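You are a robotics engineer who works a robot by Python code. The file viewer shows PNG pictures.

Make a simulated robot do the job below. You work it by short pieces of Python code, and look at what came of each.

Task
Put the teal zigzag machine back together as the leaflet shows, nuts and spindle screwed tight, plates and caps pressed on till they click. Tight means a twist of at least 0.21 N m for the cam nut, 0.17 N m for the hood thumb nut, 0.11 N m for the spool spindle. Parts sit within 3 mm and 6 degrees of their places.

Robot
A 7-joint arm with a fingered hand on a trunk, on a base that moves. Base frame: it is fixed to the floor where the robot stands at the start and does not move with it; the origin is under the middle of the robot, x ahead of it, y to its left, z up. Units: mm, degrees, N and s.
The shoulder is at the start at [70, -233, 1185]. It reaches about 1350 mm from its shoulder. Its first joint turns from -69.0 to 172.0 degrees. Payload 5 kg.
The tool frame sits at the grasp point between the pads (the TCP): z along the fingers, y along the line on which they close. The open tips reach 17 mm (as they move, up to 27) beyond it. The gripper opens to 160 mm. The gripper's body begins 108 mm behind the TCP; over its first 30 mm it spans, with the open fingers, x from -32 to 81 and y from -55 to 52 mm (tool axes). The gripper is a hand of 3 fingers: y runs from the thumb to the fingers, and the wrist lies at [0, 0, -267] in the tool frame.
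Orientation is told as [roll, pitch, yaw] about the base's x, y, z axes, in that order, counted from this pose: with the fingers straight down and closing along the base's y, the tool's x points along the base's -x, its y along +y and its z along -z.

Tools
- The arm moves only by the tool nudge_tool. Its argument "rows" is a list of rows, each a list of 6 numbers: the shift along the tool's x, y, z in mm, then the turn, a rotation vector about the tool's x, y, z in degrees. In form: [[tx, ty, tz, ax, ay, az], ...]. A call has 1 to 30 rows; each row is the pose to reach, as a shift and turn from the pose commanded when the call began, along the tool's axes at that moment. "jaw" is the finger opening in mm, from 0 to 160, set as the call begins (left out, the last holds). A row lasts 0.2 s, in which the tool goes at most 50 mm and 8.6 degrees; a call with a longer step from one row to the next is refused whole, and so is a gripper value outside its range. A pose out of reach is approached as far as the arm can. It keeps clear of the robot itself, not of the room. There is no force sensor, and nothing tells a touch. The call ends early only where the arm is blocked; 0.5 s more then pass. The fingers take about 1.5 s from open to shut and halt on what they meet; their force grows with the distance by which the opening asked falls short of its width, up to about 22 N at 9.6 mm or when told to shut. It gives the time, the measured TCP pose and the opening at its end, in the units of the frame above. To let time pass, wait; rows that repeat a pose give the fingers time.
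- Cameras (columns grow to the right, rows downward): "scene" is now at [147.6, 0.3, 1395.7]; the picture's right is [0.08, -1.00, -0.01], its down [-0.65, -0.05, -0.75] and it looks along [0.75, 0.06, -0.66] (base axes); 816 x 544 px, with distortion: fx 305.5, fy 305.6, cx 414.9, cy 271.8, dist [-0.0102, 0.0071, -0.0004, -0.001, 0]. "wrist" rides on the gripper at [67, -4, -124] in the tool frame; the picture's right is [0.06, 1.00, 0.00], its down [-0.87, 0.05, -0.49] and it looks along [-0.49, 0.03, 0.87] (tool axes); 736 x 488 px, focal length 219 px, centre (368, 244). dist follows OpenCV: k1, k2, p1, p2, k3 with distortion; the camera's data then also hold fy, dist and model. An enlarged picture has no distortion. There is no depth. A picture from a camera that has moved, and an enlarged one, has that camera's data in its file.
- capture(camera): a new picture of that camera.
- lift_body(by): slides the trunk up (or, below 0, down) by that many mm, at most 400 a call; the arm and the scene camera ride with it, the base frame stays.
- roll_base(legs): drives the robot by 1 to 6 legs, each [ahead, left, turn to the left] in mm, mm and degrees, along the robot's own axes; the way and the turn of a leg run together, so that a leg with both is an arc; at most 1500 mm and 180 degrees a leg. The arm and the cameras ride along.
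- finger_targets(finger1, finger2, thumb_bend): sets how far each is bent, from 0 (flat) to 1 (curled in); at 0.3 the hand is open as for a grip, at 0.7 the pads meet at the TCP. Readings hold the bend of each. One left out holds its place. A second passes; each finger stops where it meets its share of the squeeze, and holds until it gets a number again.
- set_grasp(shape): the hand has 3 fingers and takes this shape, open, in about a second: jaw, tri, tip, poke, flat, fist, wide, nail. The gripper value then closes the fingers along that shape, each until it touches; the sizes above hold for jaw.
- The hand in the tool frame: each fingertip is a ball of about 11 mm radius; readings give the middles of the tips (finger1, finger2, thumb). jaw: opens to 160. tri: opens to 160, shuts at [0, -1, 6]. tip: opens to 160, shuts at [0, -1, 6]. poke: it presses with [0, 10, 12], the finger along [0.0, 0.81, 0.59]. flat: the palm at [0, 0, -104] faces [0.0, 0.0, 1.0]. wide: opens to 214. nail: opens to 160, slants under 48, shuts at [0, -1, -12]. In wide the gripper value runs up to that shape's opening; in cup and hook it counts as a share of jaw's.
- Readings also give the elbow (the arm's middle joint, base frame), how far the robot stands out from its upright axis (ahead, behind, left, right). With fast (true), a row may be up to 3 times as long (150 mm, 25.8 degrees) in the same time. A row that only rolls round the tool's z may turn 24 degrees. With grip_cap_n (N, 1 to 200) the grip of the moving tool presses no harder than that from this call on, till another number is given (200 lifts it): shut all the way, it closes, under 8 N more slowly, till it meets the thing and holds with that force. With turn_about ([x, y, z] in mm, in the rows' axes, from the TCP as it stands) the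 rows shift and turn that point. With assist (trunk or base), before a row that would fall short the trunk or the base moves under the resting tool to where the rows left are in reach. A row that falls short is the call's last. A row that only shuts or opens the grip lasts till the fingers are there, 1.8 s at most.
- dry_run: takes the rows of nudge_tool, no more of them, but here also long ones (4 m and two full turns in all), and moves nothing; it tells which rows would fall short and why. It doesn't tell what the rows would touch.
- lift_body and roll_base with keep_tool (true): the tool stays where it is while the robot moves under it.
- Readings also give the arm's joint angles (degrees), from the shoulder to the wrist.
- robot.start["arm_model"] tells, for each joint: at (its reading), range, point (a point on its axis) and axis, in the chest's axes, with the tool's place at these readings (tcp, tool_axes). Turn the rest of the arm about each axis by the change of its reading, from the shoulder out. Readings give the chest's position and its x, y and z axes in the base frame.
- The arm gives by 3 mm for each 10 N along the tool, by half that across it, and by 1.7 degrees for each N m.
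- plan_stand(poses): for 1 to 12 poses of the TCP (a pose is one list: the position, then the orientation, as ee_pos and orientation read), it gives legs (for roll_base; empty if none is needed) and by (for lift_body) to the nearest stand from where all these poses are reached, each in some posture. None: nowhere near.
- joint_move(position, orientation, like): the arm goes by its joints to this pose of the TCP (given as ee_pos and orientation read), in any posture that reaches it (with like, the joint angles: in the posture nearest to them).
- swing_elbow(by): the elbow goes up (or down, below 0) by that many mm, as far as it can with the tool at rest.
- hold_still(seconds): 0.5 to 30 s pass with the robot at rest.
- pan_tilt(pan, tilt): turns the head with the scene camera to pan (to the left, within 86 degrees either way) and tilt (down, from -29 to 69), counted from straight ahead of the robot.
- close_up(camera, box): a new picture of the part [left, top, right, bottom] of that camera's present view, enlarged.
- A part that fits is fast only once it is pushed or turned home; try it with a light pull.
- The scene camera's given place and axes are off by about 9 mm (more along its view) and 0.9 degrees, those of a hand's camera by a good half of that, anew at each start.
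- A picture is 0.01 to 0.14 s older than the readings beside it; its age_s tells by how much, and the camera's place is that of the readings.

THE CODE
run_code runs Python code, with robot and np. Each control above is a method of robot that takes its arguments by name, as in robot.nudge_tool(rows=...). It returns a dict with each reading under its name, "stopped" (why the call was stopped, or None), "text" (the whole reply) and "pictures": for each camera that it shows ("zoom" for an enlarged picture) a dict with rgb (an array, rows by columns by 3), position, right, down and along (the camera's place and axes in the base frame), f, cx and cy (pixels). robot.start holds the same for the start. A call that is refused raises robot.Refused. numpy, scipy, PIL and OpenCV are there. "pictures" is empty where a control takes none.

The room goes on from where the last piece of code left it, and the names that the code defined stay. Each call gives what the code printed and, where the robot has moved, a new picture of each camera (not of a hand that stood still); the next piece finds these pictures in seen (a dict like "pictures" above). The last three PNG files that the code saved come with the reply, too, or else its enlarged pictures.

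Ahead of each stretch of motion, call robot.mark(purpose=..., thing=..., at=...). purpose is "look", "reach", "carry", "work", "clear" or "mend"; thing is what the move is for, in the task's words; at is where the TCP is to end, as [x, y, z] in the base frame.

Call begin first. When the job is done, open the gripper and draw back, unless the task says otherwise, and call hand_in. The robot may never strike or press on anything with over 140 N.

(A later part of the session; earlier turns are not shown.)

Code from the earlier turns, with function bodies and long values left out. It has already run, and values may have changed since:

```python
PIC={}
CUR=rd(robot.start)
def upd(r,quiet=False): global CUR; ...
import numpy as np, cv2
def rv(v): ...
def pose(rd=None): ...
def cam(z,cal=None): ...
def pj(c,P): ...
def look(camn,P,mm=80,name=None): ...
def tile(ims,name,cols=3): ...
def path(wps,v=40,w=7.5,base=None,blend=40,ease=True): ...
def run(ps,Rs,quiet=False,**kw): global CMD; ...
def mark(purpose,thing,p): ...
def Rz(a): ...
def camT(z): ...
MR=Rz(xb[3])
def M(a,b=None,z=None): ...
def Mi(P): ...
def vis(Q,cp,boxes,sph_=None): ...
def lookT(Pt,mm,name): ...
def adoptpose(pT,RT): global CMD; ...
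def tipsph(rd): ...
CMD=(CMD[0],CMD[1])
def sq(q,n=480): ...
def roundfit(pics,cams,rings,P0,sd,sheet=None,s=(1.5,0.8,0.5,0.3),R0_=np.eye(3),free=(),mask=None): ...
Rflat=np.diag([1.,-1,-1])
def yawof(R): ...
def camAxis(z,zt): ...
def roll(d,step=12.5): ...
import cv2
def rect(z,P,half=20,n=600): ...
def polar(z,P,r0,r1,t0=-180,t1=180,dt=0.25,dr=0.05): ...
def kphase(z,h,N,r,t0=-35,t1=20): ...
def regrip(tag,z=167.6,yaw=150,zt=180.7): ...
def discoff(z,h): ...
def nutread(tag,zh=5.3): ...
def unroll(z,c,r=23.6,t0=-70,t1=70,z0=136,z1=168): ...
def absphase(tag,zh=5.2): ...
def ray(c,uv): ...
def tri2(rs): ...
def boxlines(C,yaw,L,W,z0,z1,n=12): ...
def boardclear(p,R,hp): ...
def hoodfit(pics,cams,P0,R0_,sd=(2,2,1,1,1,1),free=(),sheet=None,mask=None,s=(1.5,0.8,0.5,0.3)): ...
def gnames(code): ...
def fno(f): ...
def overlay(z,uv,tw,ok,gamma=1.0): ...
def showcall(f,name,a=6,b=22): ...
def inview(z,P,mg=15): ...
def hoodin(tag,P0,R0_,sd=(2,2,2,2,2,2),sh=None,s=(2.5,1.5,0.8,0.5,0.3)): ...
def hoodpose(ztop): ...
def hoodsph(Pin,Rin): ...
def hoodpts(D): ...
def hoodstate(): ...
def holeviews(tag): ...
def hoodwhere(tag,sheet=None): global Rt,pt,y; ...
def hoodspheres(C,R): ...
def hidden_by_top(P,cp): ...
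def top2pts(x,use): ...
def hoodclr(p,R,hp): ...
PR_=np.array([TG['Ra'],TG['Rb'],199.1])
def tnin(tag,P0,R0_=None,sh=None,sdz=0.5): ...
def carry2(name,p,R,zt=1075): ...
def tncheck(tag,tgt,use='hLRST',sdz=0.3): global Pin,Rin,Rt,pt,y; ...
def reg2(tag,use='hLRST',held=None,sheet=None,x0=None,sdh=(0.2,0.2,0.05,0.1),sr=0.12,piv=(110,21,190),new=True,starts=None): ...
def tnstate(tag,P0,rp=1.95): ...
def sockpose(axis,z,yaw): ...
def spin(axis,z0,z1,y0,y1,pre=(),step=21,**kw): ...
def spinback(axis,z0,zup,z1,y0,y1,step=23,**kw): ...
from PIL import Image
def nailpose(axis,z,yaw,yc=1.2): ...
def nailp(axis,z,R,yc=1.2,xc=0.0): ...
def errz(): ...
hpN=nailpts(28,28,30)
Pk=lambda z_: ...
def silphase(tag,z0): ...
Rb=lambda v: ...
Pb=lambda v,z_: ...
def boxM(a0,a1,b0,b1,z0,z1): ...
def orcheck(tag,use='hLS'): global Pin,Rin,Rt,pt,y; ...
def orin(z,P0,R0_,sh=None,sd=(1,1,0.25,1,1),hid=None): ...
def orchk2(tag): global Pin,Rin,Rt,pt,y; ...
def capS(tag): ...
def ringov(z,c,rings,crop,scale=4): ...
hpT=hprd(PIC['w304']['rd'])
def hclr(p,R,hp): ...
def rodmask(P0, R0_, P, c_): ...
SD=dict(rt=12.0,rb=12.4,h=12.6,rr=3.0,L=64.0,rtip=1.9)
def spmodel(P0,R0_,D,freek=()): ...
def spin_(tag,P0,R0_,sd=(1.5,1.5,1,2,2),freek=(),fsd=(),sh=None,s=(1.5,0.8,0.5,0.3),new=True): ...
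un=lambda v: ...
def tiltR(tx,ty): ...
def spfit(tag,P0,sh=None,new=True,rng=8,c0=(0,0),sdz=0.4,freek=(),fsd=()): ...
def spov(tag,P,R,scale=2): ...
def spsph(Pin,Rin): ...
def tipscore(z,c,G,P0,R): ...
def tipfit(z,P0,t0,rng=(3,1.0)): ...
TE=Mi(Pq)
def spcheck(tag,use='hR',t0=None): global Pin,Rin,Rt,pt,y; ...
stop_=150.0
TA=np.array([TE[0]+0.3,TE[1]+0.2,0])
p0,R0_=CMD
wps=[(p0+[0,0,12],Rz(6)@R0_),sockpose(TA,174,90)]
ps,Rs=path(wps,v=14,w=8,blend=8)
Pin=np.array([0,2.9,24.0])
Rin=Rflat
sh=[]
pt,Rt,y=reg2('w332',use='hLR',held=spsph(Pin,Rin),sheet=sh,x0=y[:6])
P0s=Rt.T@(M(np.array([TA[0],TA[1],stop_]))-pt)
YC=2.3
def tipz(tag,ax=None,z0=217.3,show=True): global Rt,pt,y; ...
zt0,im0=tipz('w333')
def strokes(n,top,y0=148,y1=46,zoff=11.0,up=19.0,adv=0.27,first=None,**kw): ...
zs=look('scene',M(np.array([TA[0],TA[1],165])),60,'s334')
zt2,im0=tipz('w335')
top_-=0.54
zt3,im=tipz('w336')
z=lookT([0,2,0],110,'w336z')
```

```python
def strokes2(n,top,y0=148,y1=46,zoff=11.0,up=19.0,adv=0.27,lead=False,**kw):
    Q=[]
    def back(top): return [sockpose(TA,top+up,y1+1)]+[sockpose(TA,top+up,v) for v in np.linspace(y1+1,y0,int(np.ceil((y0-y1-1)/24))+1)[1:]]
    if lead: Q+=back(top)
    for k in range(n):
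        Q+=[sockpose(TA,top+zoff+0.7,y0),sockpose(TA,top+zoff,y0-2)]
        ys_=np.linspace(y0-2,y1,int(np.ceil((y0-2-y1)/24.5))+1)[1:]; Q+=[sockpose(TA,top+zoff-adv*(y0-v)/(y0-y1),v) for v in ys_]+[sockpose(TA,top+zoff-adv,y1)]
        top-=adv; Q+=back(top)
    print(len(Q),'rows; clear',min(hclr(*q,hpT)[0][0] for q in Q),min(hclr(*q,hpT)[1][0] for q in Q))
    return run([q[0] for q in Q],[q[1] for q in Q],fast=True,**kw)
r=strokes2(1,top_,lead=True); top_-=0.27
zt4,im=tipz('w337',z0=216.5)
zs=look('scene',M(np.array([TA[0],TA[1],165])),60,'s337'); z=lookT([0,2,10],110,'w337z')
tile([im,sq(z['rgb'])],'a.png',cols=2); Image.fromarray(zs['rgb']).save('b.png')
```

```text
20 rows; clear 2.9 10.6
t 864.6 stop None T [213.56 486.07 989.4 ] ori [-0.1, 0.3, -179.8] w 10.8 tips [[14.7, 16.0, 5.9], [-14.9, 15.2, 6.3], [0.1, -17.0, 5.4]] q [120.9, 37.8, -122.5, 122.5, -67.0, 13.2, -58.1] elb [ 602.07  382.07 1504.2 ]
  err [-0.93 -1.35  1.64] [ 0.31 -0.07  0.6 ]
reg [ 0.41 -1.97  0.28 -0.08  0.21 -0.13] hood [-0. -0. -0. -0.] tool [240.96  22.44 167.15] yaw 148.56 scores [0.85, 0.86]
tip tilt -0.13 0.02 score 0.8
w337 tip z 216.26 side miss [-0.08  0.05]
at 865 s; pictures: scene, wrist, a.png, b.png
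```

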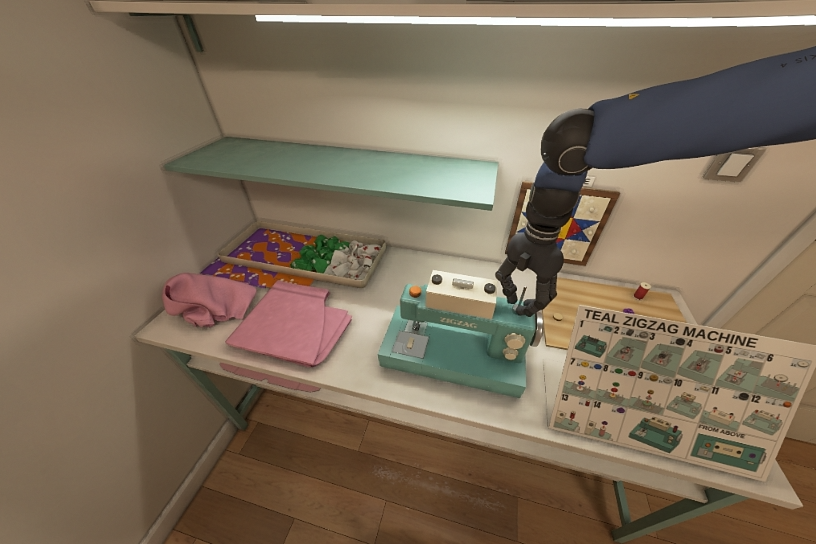

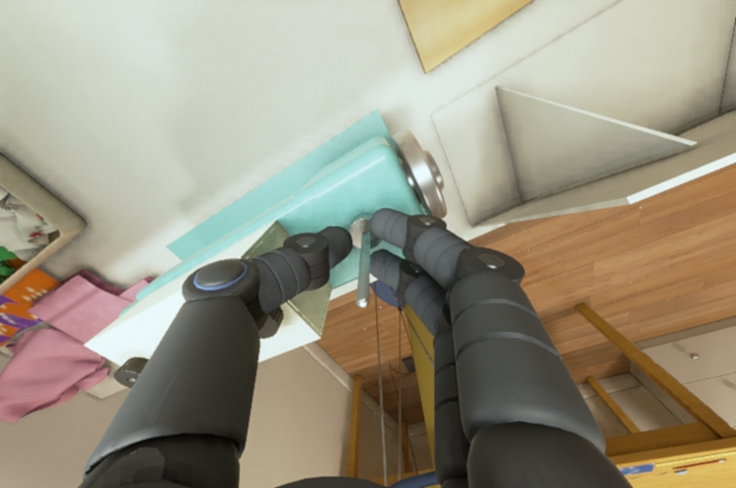

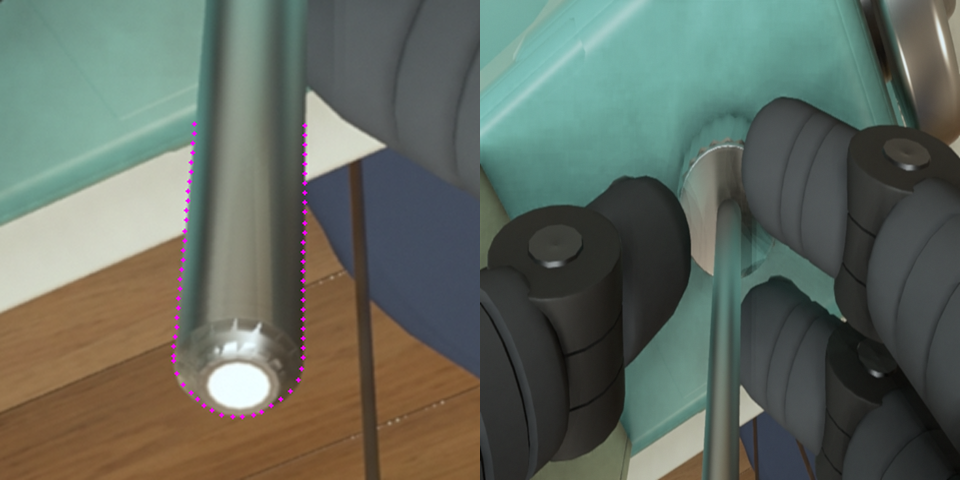

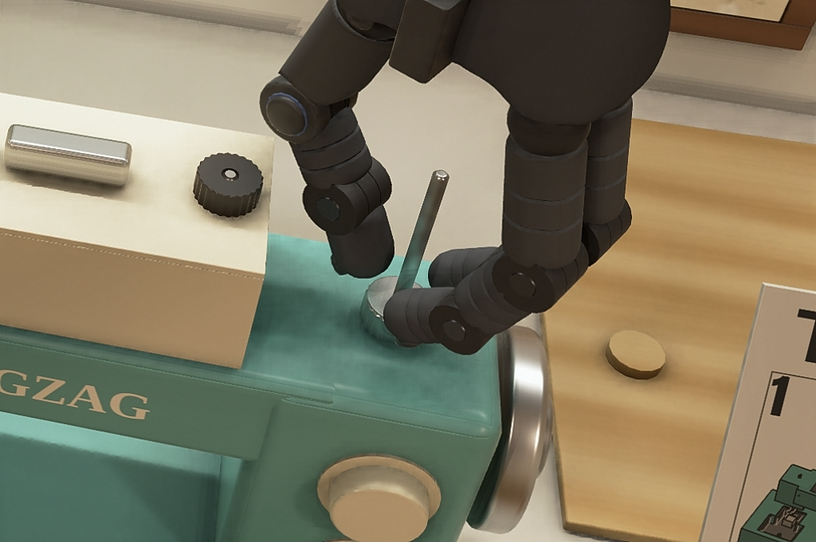

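```python
def tmatch(a,b,u,v,hw=11,sr=7):
    A=cv2.resize(cv2.cvtColor(a,cv2.COLOR_RGB2GRAY),None,fx=4,fy=4,interpolation=cv2.INTER_CUBIC).astype(np.float32); B=cv2.resize(cv2.cvtColor(b,cv2.COLOR_RGB2GRAY),None,fx=4,fy=4,interpolation=cv2.INTER_CUBIC).astype(np.float32)
    t=A[4*(v-hw):4*(v+hw),4*(u-hw):4*(u+hw)]; s_=cv2.matchTemplate(B[4*(v-hw-sr):4*(v+hw+sr),4*(u-hw-sr):4*(u+hw+sr)],t,cv2.TM_CCOEFF_NORMED); j,i=np.unravel_index(s_.argmax(),s_.shape)
    f=lambda l,m,r_:0.5*(l-r_)/(l-2*m+r_)
    j=min(max(j,1),s_.shape[0]-2); i=min(max(i,1),s_.shape[1]-2)
    return np.array([i+f(*s_[j,i-1:i+2]),j+f(*s_[j-1:j+2,i])])/4-sr,s_.max()
def gauge(tag):
    z=look('scene',M(np.array([TA[0],TA[1],165])),60,tag); a=PIC['s337']['rgb']; c=cam(z)
    d1,q1=tmatch(a,z['rgb'],441,177,9,10); d2,q2=tmatch(a,z['rgb'],230,182,22,10); d3,q3=tmatch(a,z['rgb'],635,354,30,10)
    e=pj(c,np.array([M(np.array([TA[0],TA[1],216.])),M(np.array([TA[0],TA[1],215.]))])); e=e[1]-e[0]
    d=d1-(0.7*d2+0.3*d3); print(tag,'tip down by',round(float(d@e/(e@e)),2),'mm',d1.round(2),d2.round(2),d3.round(2),np.round([q1,q2,q3],2)); return z
r=strokes2(2,top_); top_-=0.54
zs=gauge('s338'); zt5,im=tipz('w338',z0=216)
Image.fromarray(zs['rgb']).save('b.png')
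```

```text
28 rows; clear 2.8 10.6
t 870.6 stop None T [215.26 487.49 987.8 ] ori [-0.4, 0.5, -180.1] w 9.5 tips [[14.7, 16.0, 5.9], [-14.9, 15.2, 6.3], [0.1, -17.0, 5.4]] q [120.5, 38.0, -122.5, 122.6, -66.9, 12.5, -58.1] elb [ 603.41  385.01 1504.3 ]
  err [0.77 0.07 0.58] [0.64 0.08 0.3 ]
s338 tip down by 0.95 mm [0.16 1.61] [1.26 0.5 ] [ 0.88 -1.64] [0.98 0.99 1.  ]
reg [-0.36 -1.28  1.48 -0.06  0.26 -0.16] hood [-0.   -0.    0.   -0.01] tool [241.56  23.25 166.28] yaw 148.54 scores [0.68, 0.86, 0.68, 0.86, 0.68, 0.48]
tip tilt -0.17 -0.33 score 0.8
w338 tip z 216.0 side miss [-0.08  0.05]
at 871 s; pictures: scene, wrist, b.png
```

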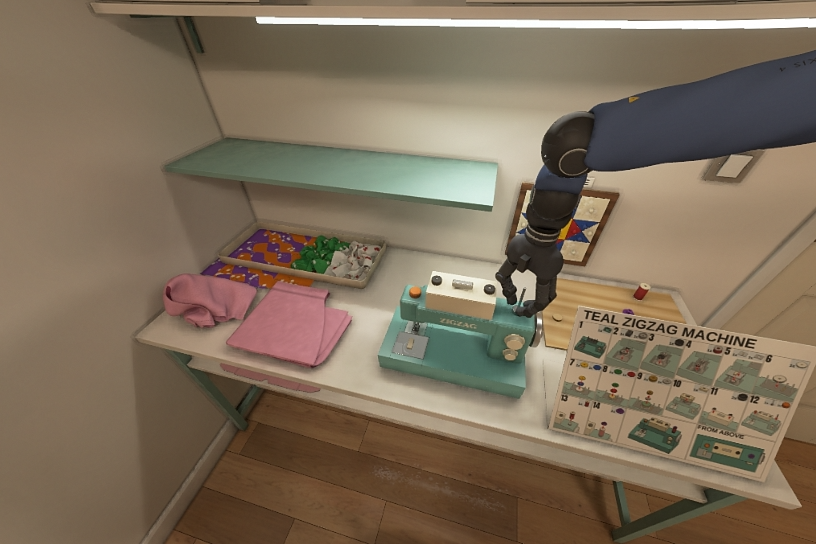

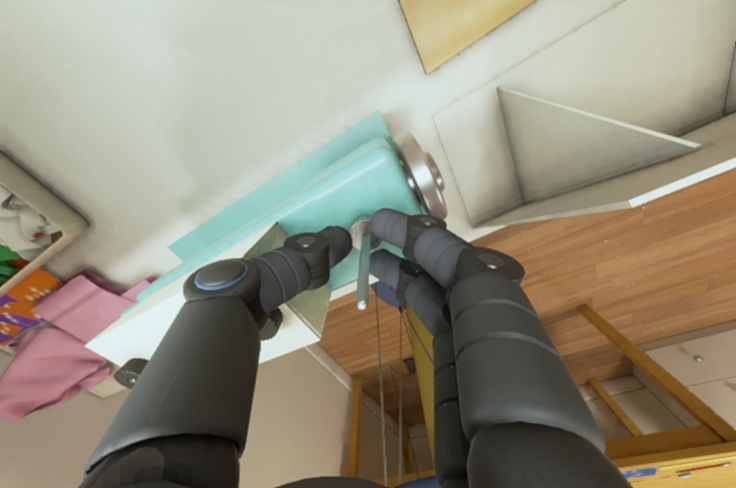

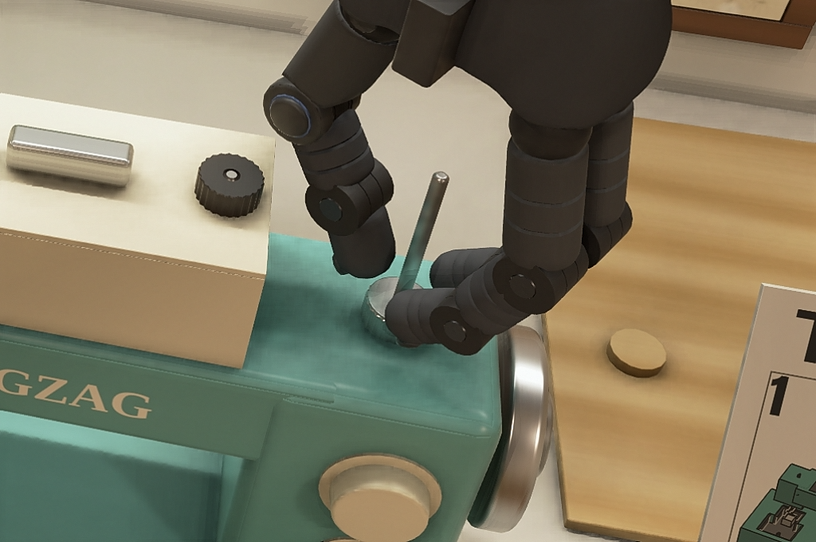

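```python
def gauge(tag,new=True):
    z=look('scene',M(np.array([TA[0],TA[1],165])),60,tag) if new else PIC[tag]; a=PIC['s337']['rgb']; c=cam(z); c0=cam(PIC['s337'])
    X=np.array([M(np.array([TA[0],TA[1],216.])),M(np.array([PR_[0],PR_[1],195.])),M(np.array([TA[0],TA[1],215.]))]); dp=pj(c,X)-pj(c0,X); e=pj(c,X)[2]-pj(c,X)[0]
    d1,q1=tmatch(a,z['rgb'],441,177,9,10); d2,q2=tmatch(a,z['rgb'],230,182,22,10)
    d=(d1-dp[0])-(d2-dp[1]); print(tag,'tip down by',round(float(d@e/(e@e)),2),'mm; across',round(float(np.cross(e,d)/(e@e)),2),np.round([q1,q2],2)); return z
gauge('s338',new=False)
r=strokes2(2,top_); top_-=0.54
zs=gauge('s339'); zt5,im=tipz('w339',z0=215.5)
Image.fromarray(zs['rgb']).save('b.png')
```

```text
s338 tip down by 0.45 mm; across -0.04 [0.98 0.99]
28 rows; clear 2.7 10.6
t 876.7 stop None T [213.99 487.92 988.3 ] ori [0.0, 0.2, 179.7] w 9.1 tips [[14.7, 16.0, 5.9], [-14.9, 15.2, 6.3], [0.1, -17.0, 5.4]] q [120.1, 37.9, -122.1, 122.4, -67.3, 12.7, -58.0] elb [ 598.44  384.19 1501.9 ]
  err [-0.49  0.5   1.62] [ 0.17 -0.11  0.1 ]
s339 tip down by 0.9 mm; across -0.01 [0.97 0.99]
reg [ 1.29 -1.68  0.93 -0.07  0.19 -0.21] hood [ 0.  0. -0.  0.] tool [241.23  22.61 165.86] yaw 148.34 scores [0.58, 0.85, 0.85, 0.59, 0.6, 0.59]
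tip tilt -0.35 -0.0 score 0.8
w339 tip z 215.5 side miss [-0.08  0.05]
at 877 s; pictures: scene, wrist, b.png
```

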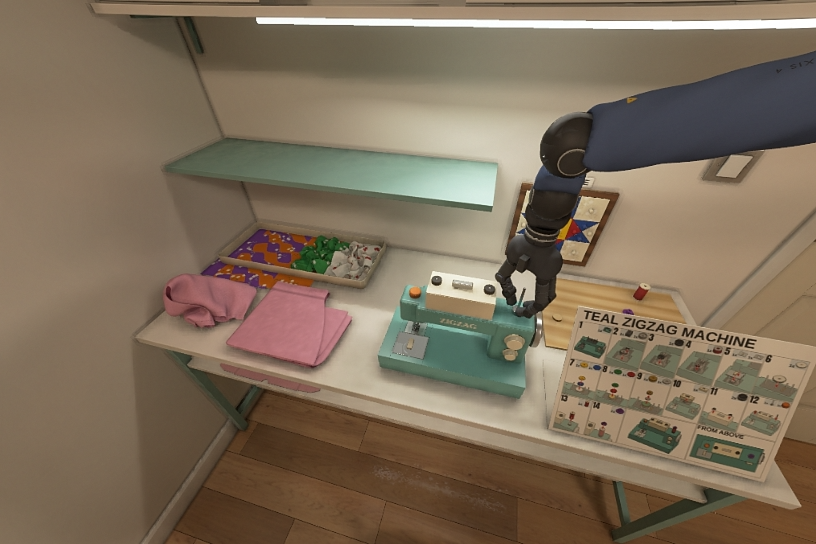

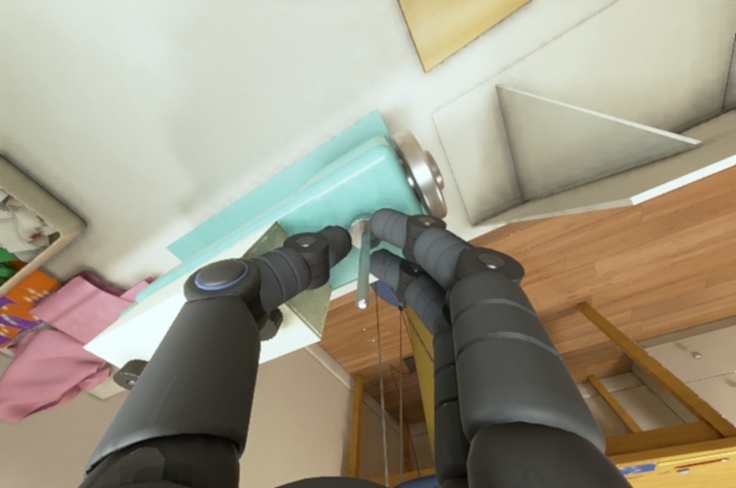

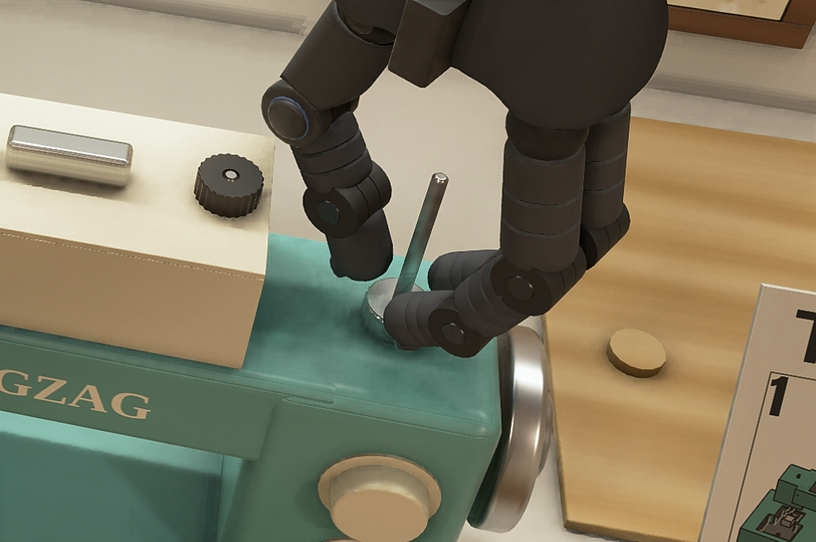

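```python
def gauge(tag,new=True):
    z=look('scene',M(np.array([TA[0],TA[1],165])),60,tag) if new else PIC[tag]; a=PIC['s337']['rgb']; c=cam(z); c0=cam(PIC['s337'])
    X=np.array([M(np.array([TA[0],TA[1],216.])),M(np.array([PR_[0],PR_[1],195.])),M(np.array([TA[0],TA[1],215.]))]); dp=pj(c,X)-pj(c0,X); e=pj(c,X)[2]-pj(c,X)[0]
    d1,q1=tmatch(a,z['rgb'],441,177,9,14); d2,q2=tmatch(a,z['rgb'],230,182,22,10)
    d=(d1-dp[0])-(d2-dp[1]); v=float(d@e/(e@e)); print(tag,'tip down by',round(v,2),'mm; across',round(float(np.cross(e,d)/(e@e)),2),np.round([q1,q2],2)); return v
gv=0.9; top_=147.0
for k_ in range(3):
    r=strokes2(2,top_,adv=0.225); g2=gauge('s34%d'%k_); top_-=g2-gv; dv=g2-gv; gv=g2
    if dv<0.33 or r['stopped']: break
Image.fromarray(PIC['s34%d'%k_]['rgb']).save('b.png')
```

```text
28 rows; clear 2.7 10.6
t 882.9 stop None T [215.92 487.43 987.3 ] ori [-0.1, 0.1, -179.7] w 9.4 tips [[14.7, 16.0, 5.9], [-14.9, 15.2, 6.3], [0.1, -17.0, 5.4]] q [120.2, 38.1, -122.2, 122.4, -67.2, 12.7, -58.4] elb [ 602.36  389.41 1505.3 ]
  err [1.44 0.01 0.39] [0.14 0.03 0.7 ]
s340 tip down by 1.21 mm; across -0.08 [0.98 0.98]
at 883 s; pictures: scene, wrist, b.png
```

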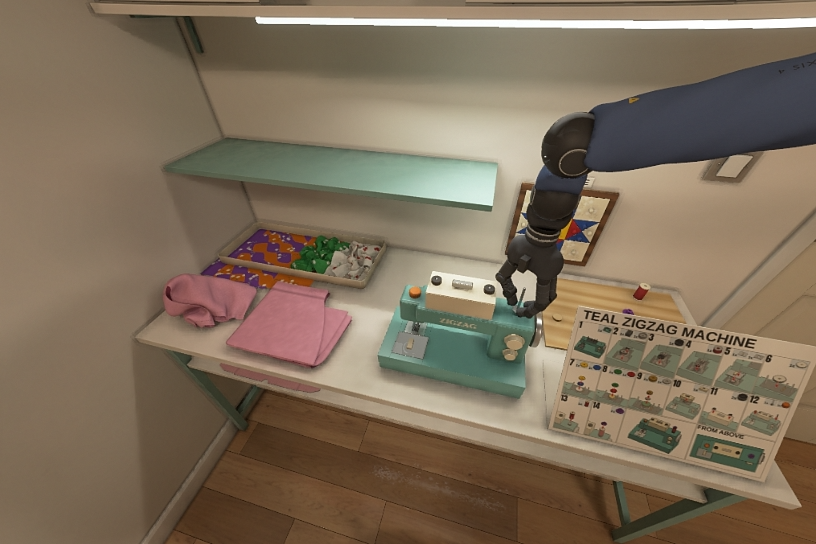

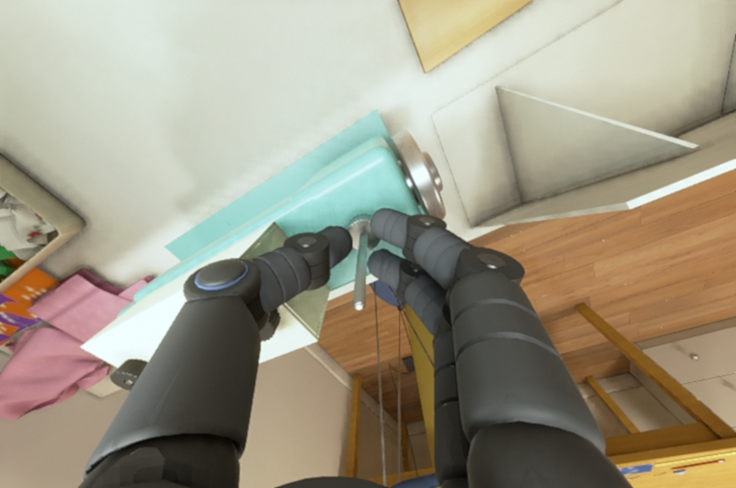

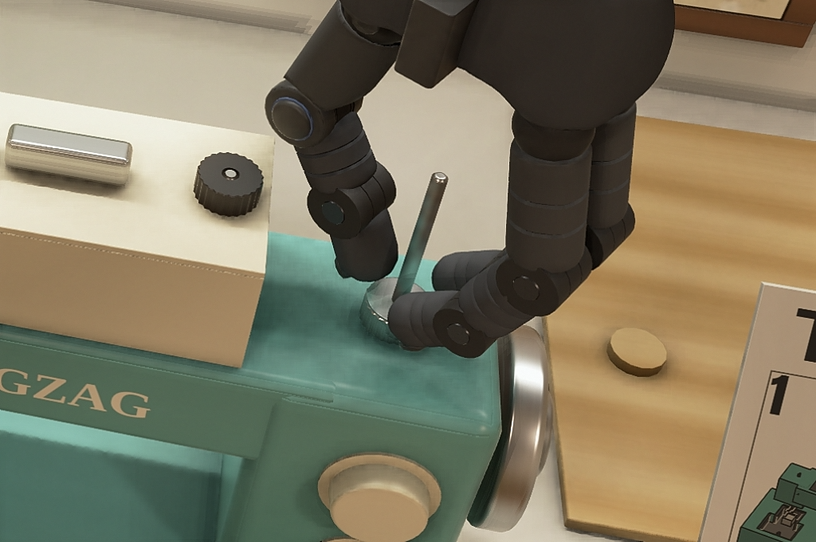

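```python
def sov(tag,bz):
    z=PIC[tag]; c=dict(cam(z)); a=z['rgb']
    # shift so that nut R's post tip matches
    d2,_=tmatch(PIC['s337']['rgb'],a,230,182,22,10); off=np.array([230.3,173.7])+d2-pj(c,np.array([M(np.array(PR_))]))[0]
    cr=cv2.resize(a[265:365,345:445],None,fx=6,fy=6,interpolation=cv2.INTER_CUBIC); t_=np.linspace(0,2*np.pi,48,endpoint=False); cr0=cr.copy()
    for zz,col in ((134.3,(255,255,0)),(bz,(255,0,255))):
        for a_ in pj(c,M(np.c_[TA[0]+12.3*np.cos(t_),TA[1]+12.3*np.sin(t_),0*t_+zz]))+off: cv2.circle(cr,(int((a_[0]-345+0.5)*6),int((a_[1]-265+0.5)*6)),1,col,-1)
    return cr0,cr
a0,a1=sov('s340',147.7); b0,b1=sov('s332',150)
tile([a0,a1,b1],'a.png',cols=3)
zt6,im=tipz('w340',z0=215.2)
z=lookT([6,2,24],40,'w340z'); Image.fromarray(z['rgb']).save('b.png')
```

```text
reg [ 0.23 -0.87  0.27 -0.09  0.15 -0.21] hood [ 0.    0.   -0.    0.01] tool [242.82  22.6  165.43] yaw 148.71 scores [0.86, 0.86]
tip tilt -0.43 -0.15 score 0.8
w340 tip z 215.09 side miss [-0.14  0.09]
at 883 s; pictures: a.png, b.png
```

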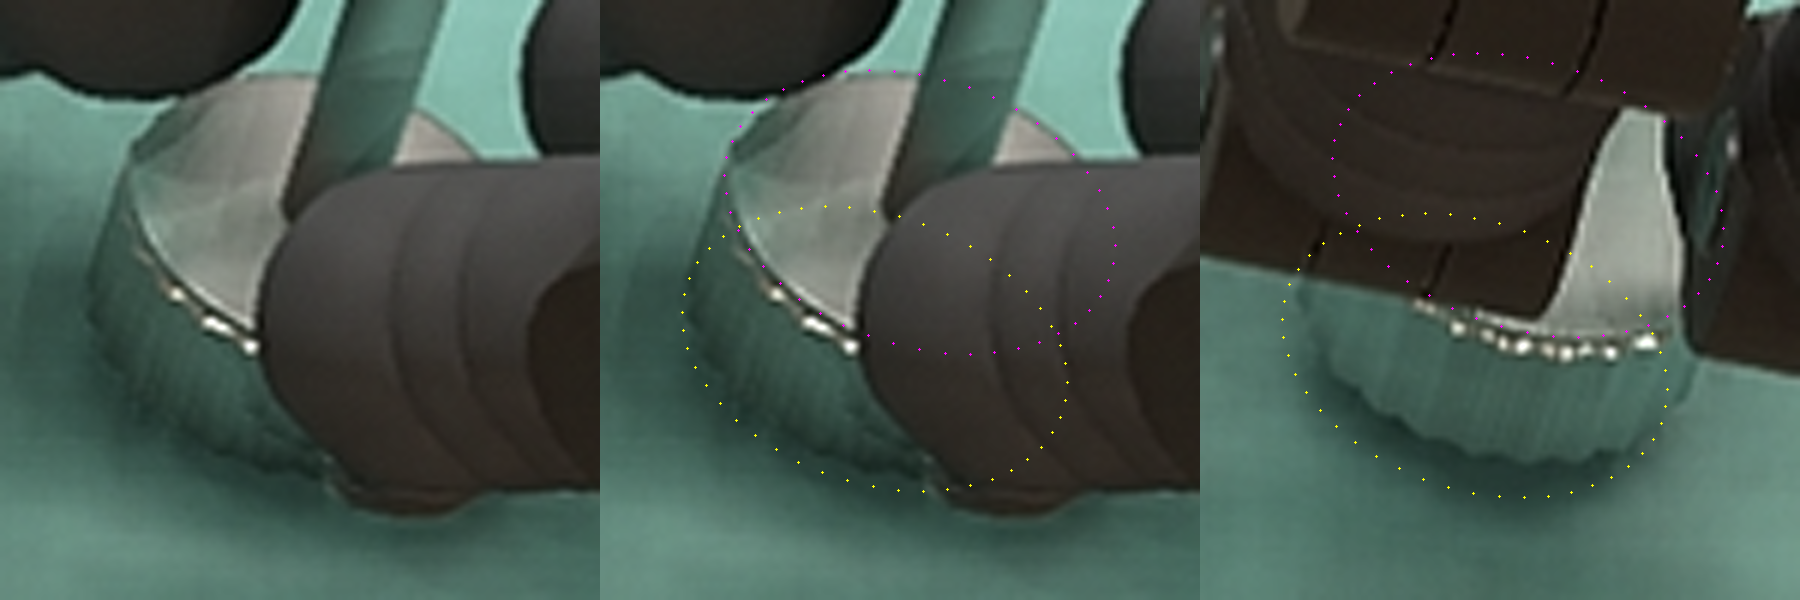

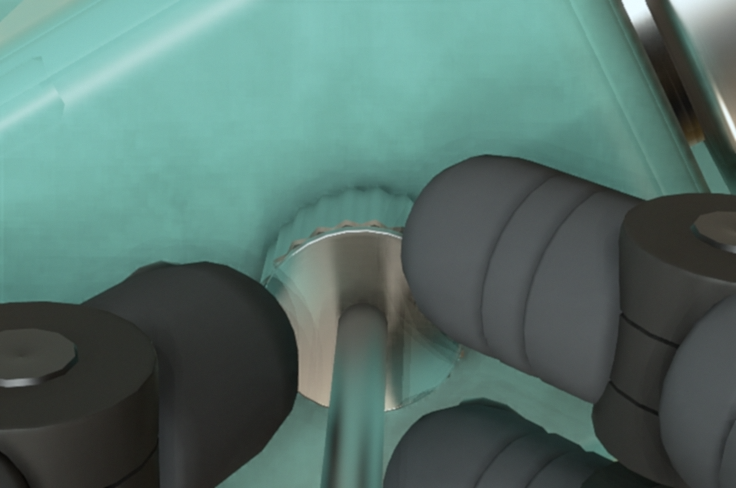

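```python
top_=146.1
for k_ in range(1,4):
    r=strokes2(2,top_,adv=0.225,up=20.8); g2=gauge('s34%d'%k_); top_-=g2-gv; dv=g2-gv; gv=g2
    if dv<0.25 or r['stopped']: break
a0,a1=sov('s34%d'%k_,147.7-(gv-1.21)); tile([a0,a1],'a.png',cols=2)
zt6,im=tipz('w34%d'%k_,z0=214.2)
```

```text
28 rows; clear 2.6 10.5
t 889.0 stop None T [215.28 488.3  988.6 ] ori [-0.1, 0.3, -179.9] w 10.1 tips [[14.7, 16.0, 5.9], [-14.9, 15.2, 6.3], [0.0, -15.7, 3.7]] q [119.7, 38.3, -121.1, 122.4, -68.2, 12.7, -58.3] elb [ 604.35  386.54 1499.6 ]
  err [0.8  0.88 0.79] [ 0.31 -0.07  0.5 ]
s341 tip down by 1.66 mm; across -0.03 [0.98 0.99]
28 rows; clear 2.3 10.4
t 895.0 stop None T [214.43 487.29 988.3 ] ori [-0.2, 0.2, -179.8] w 10.5 tips [[14.7, 16.5, 7.3], [-14.9, 15.2, 6.3], [0.9, -17.0, 5.0]] q [119.7, 38.3, -121.0, 122.4, -68.2, 12.7, -58.3] elb [ 603.51  386.12 1497.4 ]
  err [-0.05 -0.12  0.94] [0.28 0.07 0.6 ]
s342 tip down by 2.11 mm; across -0.05 [0.98 0.99]
28 rows; clear 2.1 10.3
t 901.2 stop None T [216.3  487.67 988.9 ] ori [-0.2, 0.3, -179.9] w 10.1 tips [[14.9, 14.9, 5.4], [-14.9, 15.2, 6.3], [0.9, -17.0, 5.0]] q [119.3, 38.5, -121.0, 122.4, -68.2, 12.2, -58.4] elb [ 607.19  387.73 1494.8 ]
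  err [1.82 0.25 1.99] [0.36 0.01 0.5 ]
s343 tip down by 2.45 mm; across 0.01 [0.98 0.99]
reg [ 0.11 -0.57  0.67 -0.03  0.25 -0.09] hood [0.   0.   0.   0.02] tool [242.31  23.15 165.91] yaw 148.52 scores [0.86, 0.86]
tip tilt 0.02 -0.19 score 0.82
w343 tip z 213.78 side miss [-0.11  0.07]
at 901 s; pictures: scene, wrist, a.png
```

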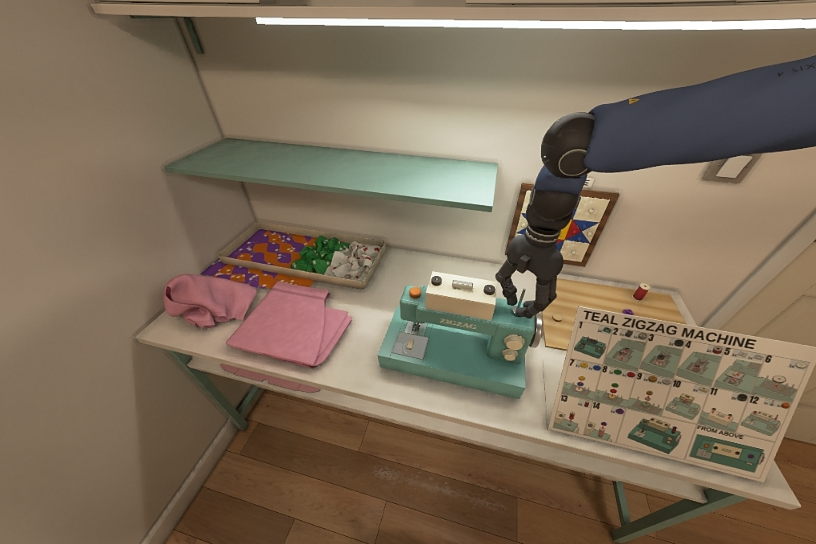

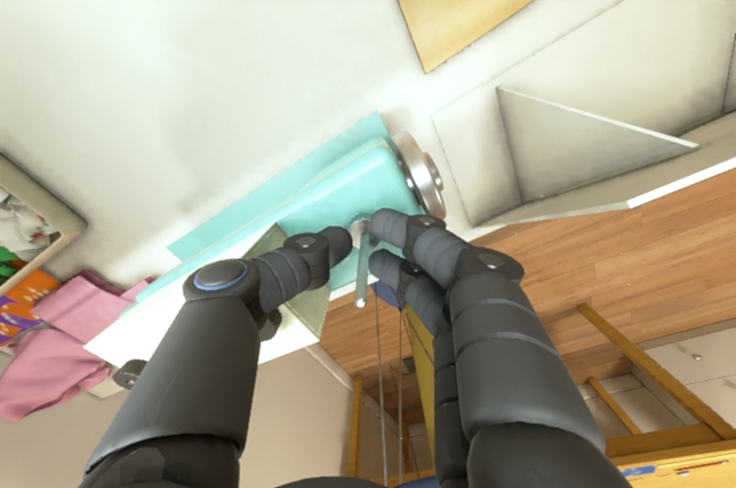

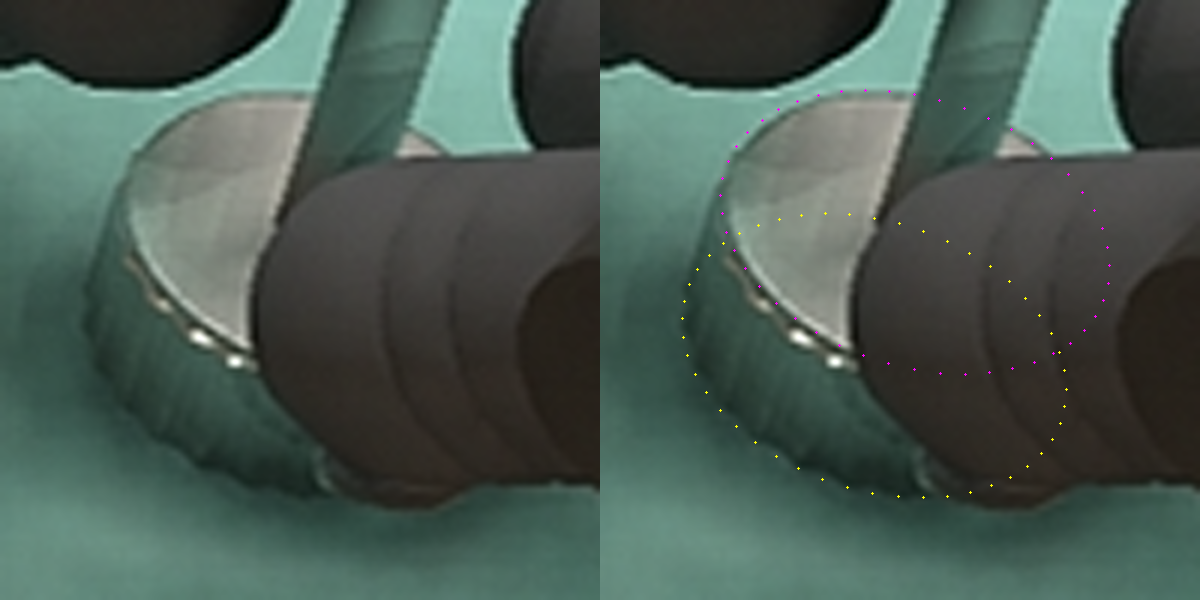

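```python
Q=[sockpose(TA,top_+11.7,148),sockpose(TA,top_+11,146)]+[sockpose(TA,top_+10.9,v) for v in np.linspace(146,50,5)[1:]]+[sockpose(TA,top_+10.8,50),sockpose(TA,top_+21,51),sockpose(TA,172,72),sockpose(TA,174,92)]
r=run([q[0] for q in Q],[q[1] for q in Q],fast=True)
r=upd(robot.set_grasp(shape='nail'))
r=run([CMD[0]],[CMD[1]],jaw=36,grip_cap_n=9)
mark('reach','spool spindle',nailpose(TA,150,122)[0])
Q=[nailpose(TA,zz,v) for zz,v in ((168,102),(158,114),(151,121),(149,122))]
r=run([q[0] for q in Q],[q[1] for q in Q],fast=True,grip_cap_n=7)
sh=[]; pt,Rt,y=reg2('w344',use='hR',held=spsph(np.array([0,1,3.]),Rflat),sheet=sh,x0=y[:6])
P0s=Rt.T@(M(np.array([TA[0],TA[1],146.4]))-pt); print(P0s)
n_=Rt.T@MR[:,2]; Rv=tiltR(*np.degrees(np.arcsin(n_[:2])))
sh=[]; Pn,Rn=spin_('w344g',P0s,Rv,sd=(1.5,1.5,0.3,0.2,0.2),freek=('h',),fsd=(1,),sh=sh)
tile([sq(s_) for s_ in sh[-2:]]+[sq(PIC['w344gb']['rgb'])],'a.png',cols=3)
```

```text
t 903.7 stop None T [217.87 488.11 995.9 ] ori [-0.1, -0.1, 123.9] w 9.6 tips [[14.9, 14.9, 5.4], [-14.4, 15.7, 6.1], [0.1, -15.4, 5.3]] q [117.8, 39.6, -117.5, 122.1, -71.4, 12.8, -3.0] elb [ 614.34  388.27 1484.6 ]
  err [ 1.51 -0.38  0.54] [0.1 0.1 0.3]
t 904.6 stop None T [217.82 488.03 995.9 ] ori [-0.1, 0.0, 123.7] w 160.1 tips [[14.7, 87.1, 7.5], [-15.3, 84.2, 8.4], [0.3, -89.0, 7.1]] q [117.8, 39.6, -117.5, 122.1, -71.4, 12.8, -2.8] elb [ 610.81  390.55 1482.6 ]
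t 907.5 stop None T [217.82 488.03 995.8 ] ori [-0.1, 0.0, 123.7] w 36.5 tips [[15.5, 27.6, -11.5], [-15.2, 28.5, -11.5], [0.7, -30.1, -13.3]] q [117.8, 39.6, -117.5, 122.1, -71.4, 12.8, -2.7] elb [ 610.81  390.55 1482.6 ]
  err [ 1.46 -0.47  0.44] [0.1 0.  0.1]
t 908.8 stop None T [219.06 485.27 970.7 ] ori [-0.2, 0.3, 153.8] w 36.5 tips [[15.5, 27.6, -11.5], [-15.2, 28.5, -11.5], [0.7, -30.1, -13.3]] q [116.9, 39.0, -119.8, 122.4, -69.2, 10.5, -32.2] elb [ 607.91  393.28 1474.  ]
  err [ 3.26 -1.95  0.34] [ 0.33 -0.15  0.2 ]
reg [-0.76 -0.76  0.86  0.01  0.22 -0.16] hood [-0.01  0.   -0.   -0.01] tool [243.58  21.84 148.76] yaw 122.23 scores [0.88, 0.88]
[0.02 0.77 2.36]
spindle in hand [-0.08  0.77  2.21] tilt [ 0.15 -0.18] {'h': np.float64(11.64)}
at 909 s; pictures: scene, wrist, a.png
```

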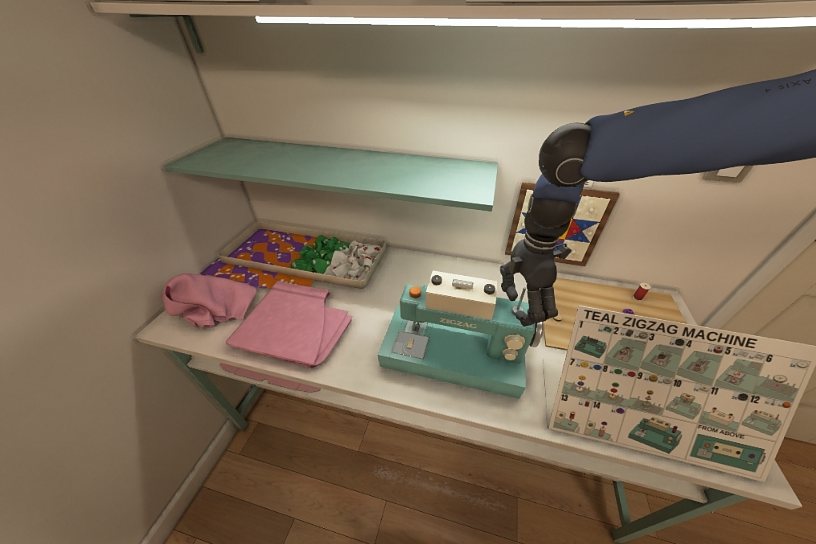

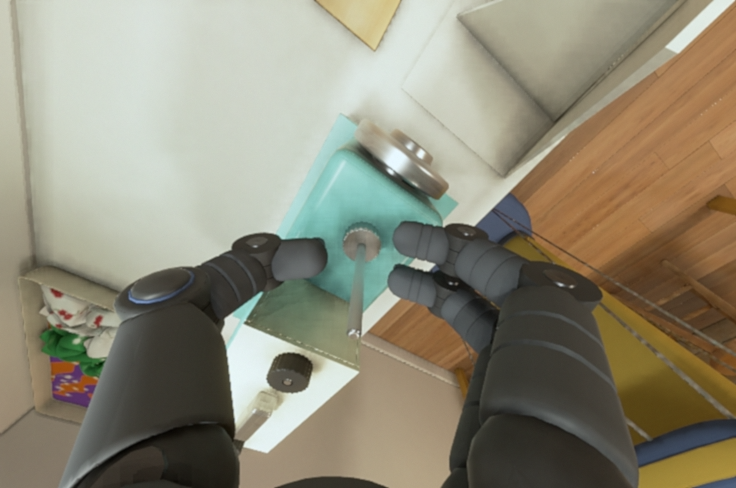

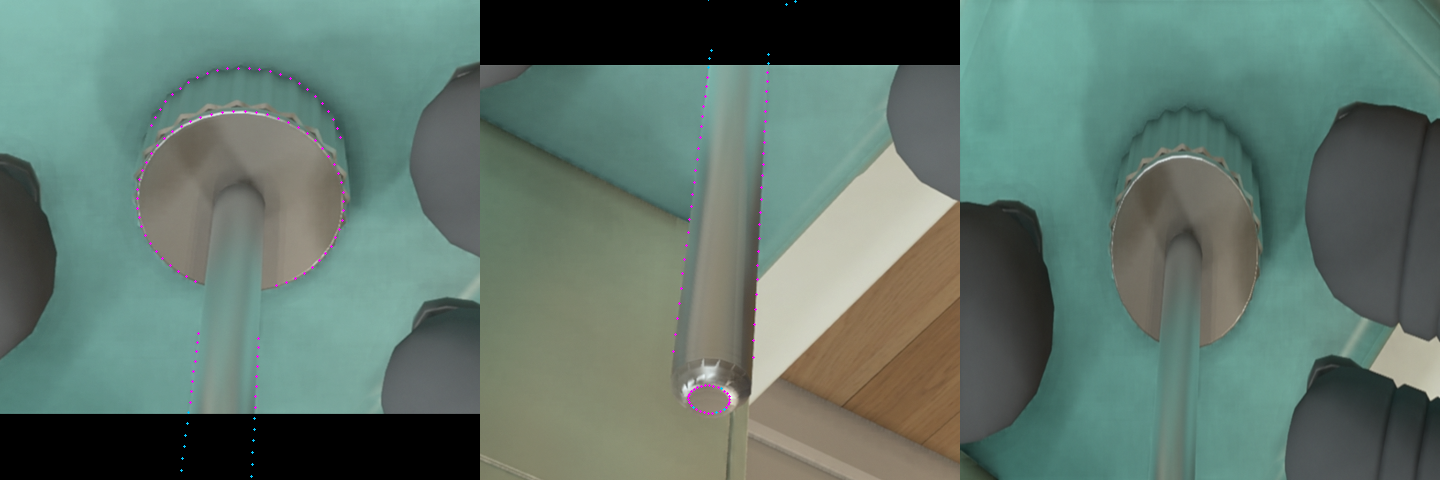

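```python
def spphase(tag,P0,new=True,N=24):
    z=lookT(list(P0),45,tag) if new else PIC[tag]
    c=camT(z); S=tipsph(z['rd']).copy(); S[:,3]+=0.6
    P,_,_=roundfit([z],[c],[(12.12,0,'a')],np.array(P0,float),(1.5,1.5,0.001,0.001,0.001),None,(1.2,0.7,0.4,0.3),Rflat,mask=lambda P,c_:vis(P,c_['position'],{},S)&rodmask(np.array(P0,float),Rflat,P,c_))
    t=np.arange(-42,16,0.25); p=polar(z,P+[0,0,1.0],12.45,12.95,-42,16).astype(float); v=(p[...,0]-p[...,1]*0.8).mean(0); tr=np.radians(t); out=[]
    for n_ in ([N] if N else range(16,34)):
        A=np.c_[np.ones_like(tr),tr,tr*tr,np.cos(n_*tr),np.sin(n_*tr)]; x_=np.linalg.lstsq(A,v,rcond=None)[0]; out.append((round(np.hypot(x_[3],x_[4]),1),n_,np.degrees(np.arctan2(x_[4],x_[3]))/n_%(360/n_)))
    a,n_,ph_=max(out); yw=yawof(pose(z['rd'])[1]); print(tag,'centre',P.round(2),'N',n_,'amp',a,'phase',round(ph_,1),'abs',round((yw-ph_)%(360/n_),1),'yaw',round(yw,1))
    return P,rect(z,P,17,480)
_,i0=spphase('w344gb',Pn,new=False,N=0)
adoptpose(pt,Rt); Rk=CMD[1]
Pk=lambda z_: nailp(TA,z_,Rk,yc=0.9,xc=0.1)
mark('reach','spool spindle',Pk(134.0))
r=run([Pk(141.5),Pk(136),Pk(134.0)],[Rk]*3)
r=run([CMD[0]],[Rk],jaw=0,grip_cap_n=7)
h,i1=spphase('w345',np.array([0,0.9,-12.5]))
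i2=i1
if np.hypot(h[0],h[1]-0.9)<2.2:
    mark('work','spool spindle',CMD[0])
    P0_=CMD[0]+Rk@np.array([0.6*h[0],0.5*(h[1]-0.9),0.4])
    r=run([P0_]*4,[Rk@rv(np.array([0,0,v])) for v in (0,4,13,21)],jaw=0,grip_cap_n=200)
    h,i2=spphase('w346',h)
tile([i0,i1,i2],'a.png',cols=3)
```

```text
w344gb centre [-0.08  0.76  2.21] N 24 amp 19.0 phase 10.7 abs 6.5 yaw 122.2
t 909.7 stop None T [216.72 486.82 955.6 ] ori [-0.2, 0.2, 153.8] w 36.5 tips [[15.5, 27.6, -11.5], [-15.2, 28.5, -11.5], [0.7, -30.1, -13.3]] q [116.0, 38.6, -120.8, 122.2, -68.1, 9.2, -32.3] elb [ 607.76  395.13 1472.4 ]
  err [ 0.85 -0.08  0.25] [ 0.04  0.33 -0.03]
t 911.4 stop None T [216.78 486.91 955.6 ] ori [-0.2, 0.2, 153.8] w 13.9 tips [[14.0, 16.3, -12.1], [-14.8, 16.7, -11.9], [0.1, -21.1, -14.4]] q [116.0, 38.6, -120.8, 122.2, -68.1, 9.2, -32.3] elb [ 607.76  395.13 1472.4 ]
  err [0.9  0.   0.25] [ 0.04  0.33 -0.03]
w345 centre [ -0.02   0.69 -12.5 ] N 24 amp 6.8 phase 10.1 abs 7.1 yaw 122.2
t 912.6 stop None T [216.26 485.11 955.4 ] ori [-0.3, 0.2, 133.0] w 12.5 tips [[15.3, 15.9, -10.6], [-14.8, 16.7, -11.9], [0.5, -20.2, -13.7]] q [115.3, 39.1, -119.6, 122.2, -69.1, 9.2, -11.8] elb [ 609.55  398.61 1466.9 ]
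  err [ 0.45 -1.88  0.45] [0.1  0.25 0.17]
w346 centre [ -0.17   0.76 -12.5 ] N 24 amp 19.7 phase 4.2 abs 7.2 yaw 101.4
at 913 s; pictures: scene, wrist, a.png
```

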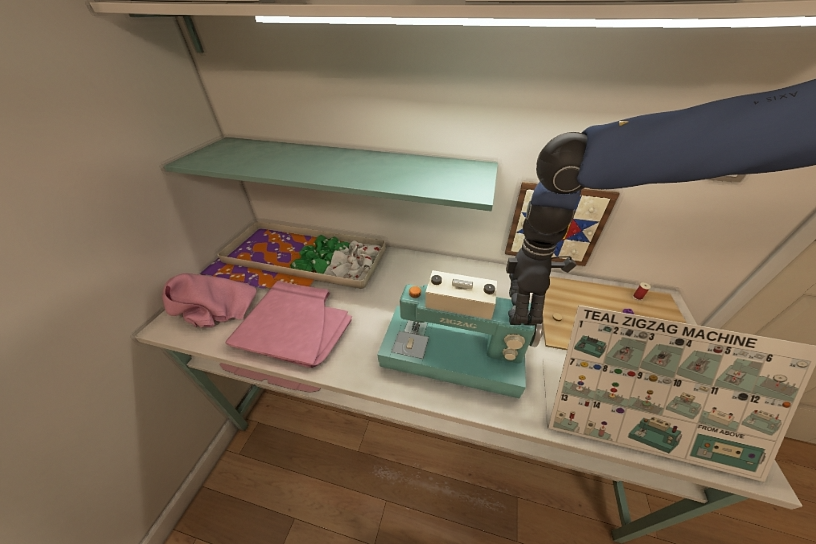

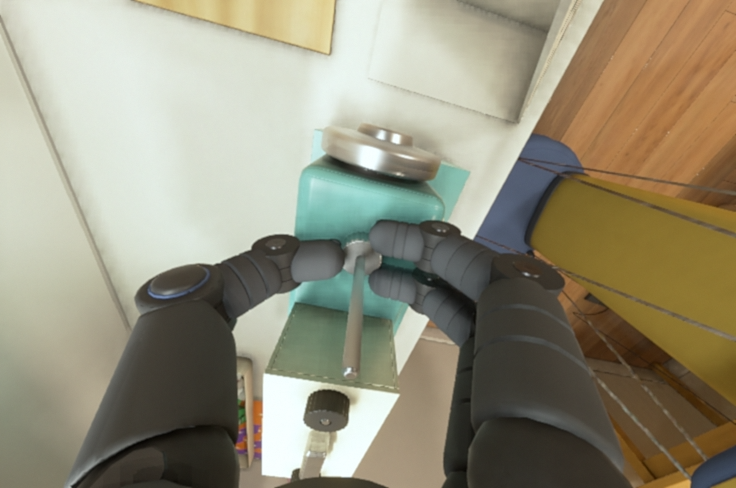

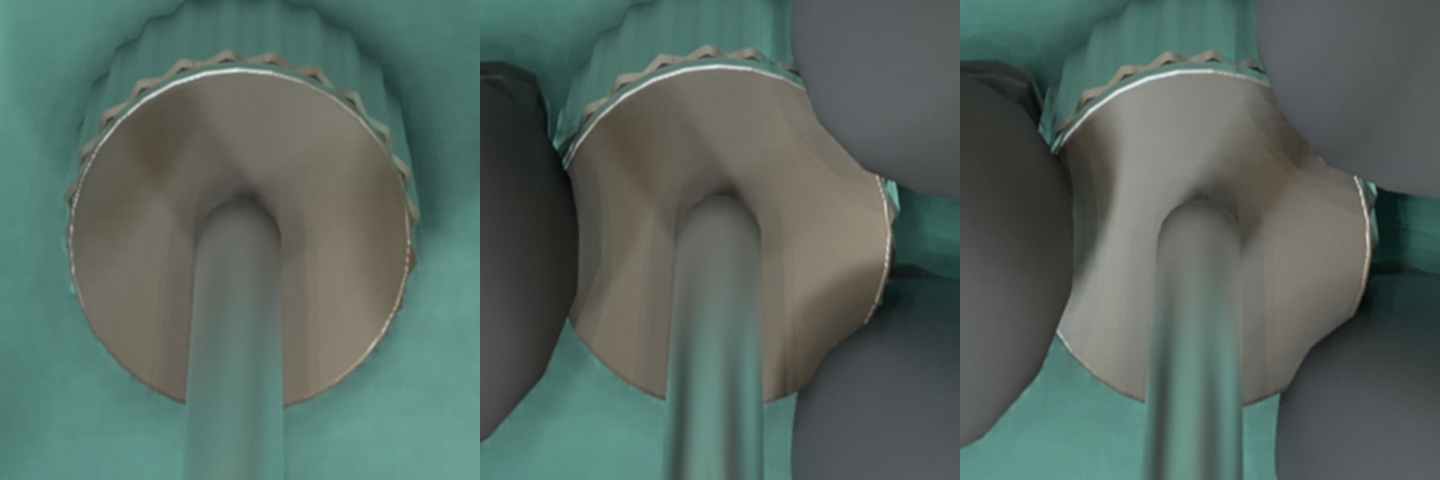

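```python
r=roll(10); h,i1=spphase('w347',h); Image.fromarray(i1).save('a.png')
```

```text
t 913.2 stop None T [216.48 485.09 955.4 ] ori [-0.2, 0.2, 123.3] w 12.4 tips [[15.3, 15.9, -10.6], [-15.0, 17.1, -10.3], [0.5, -20.2, -13.7]] q [114.7, 39.4, -118.7, 122.0, -69.9, 9.1, -2.2] elb [ 611.01  394.31 1459.9 ]
  err [ 0.68 -1.9   0.45] [-0.03  0.19  0.47]
w347 centre [ -0.38   0.99 -12.5 ] N 24 amp 18.8 phase 2.5 abs 14.2 yaw 91.7
at 913 s; pictures: scene, wrist, a.png
```

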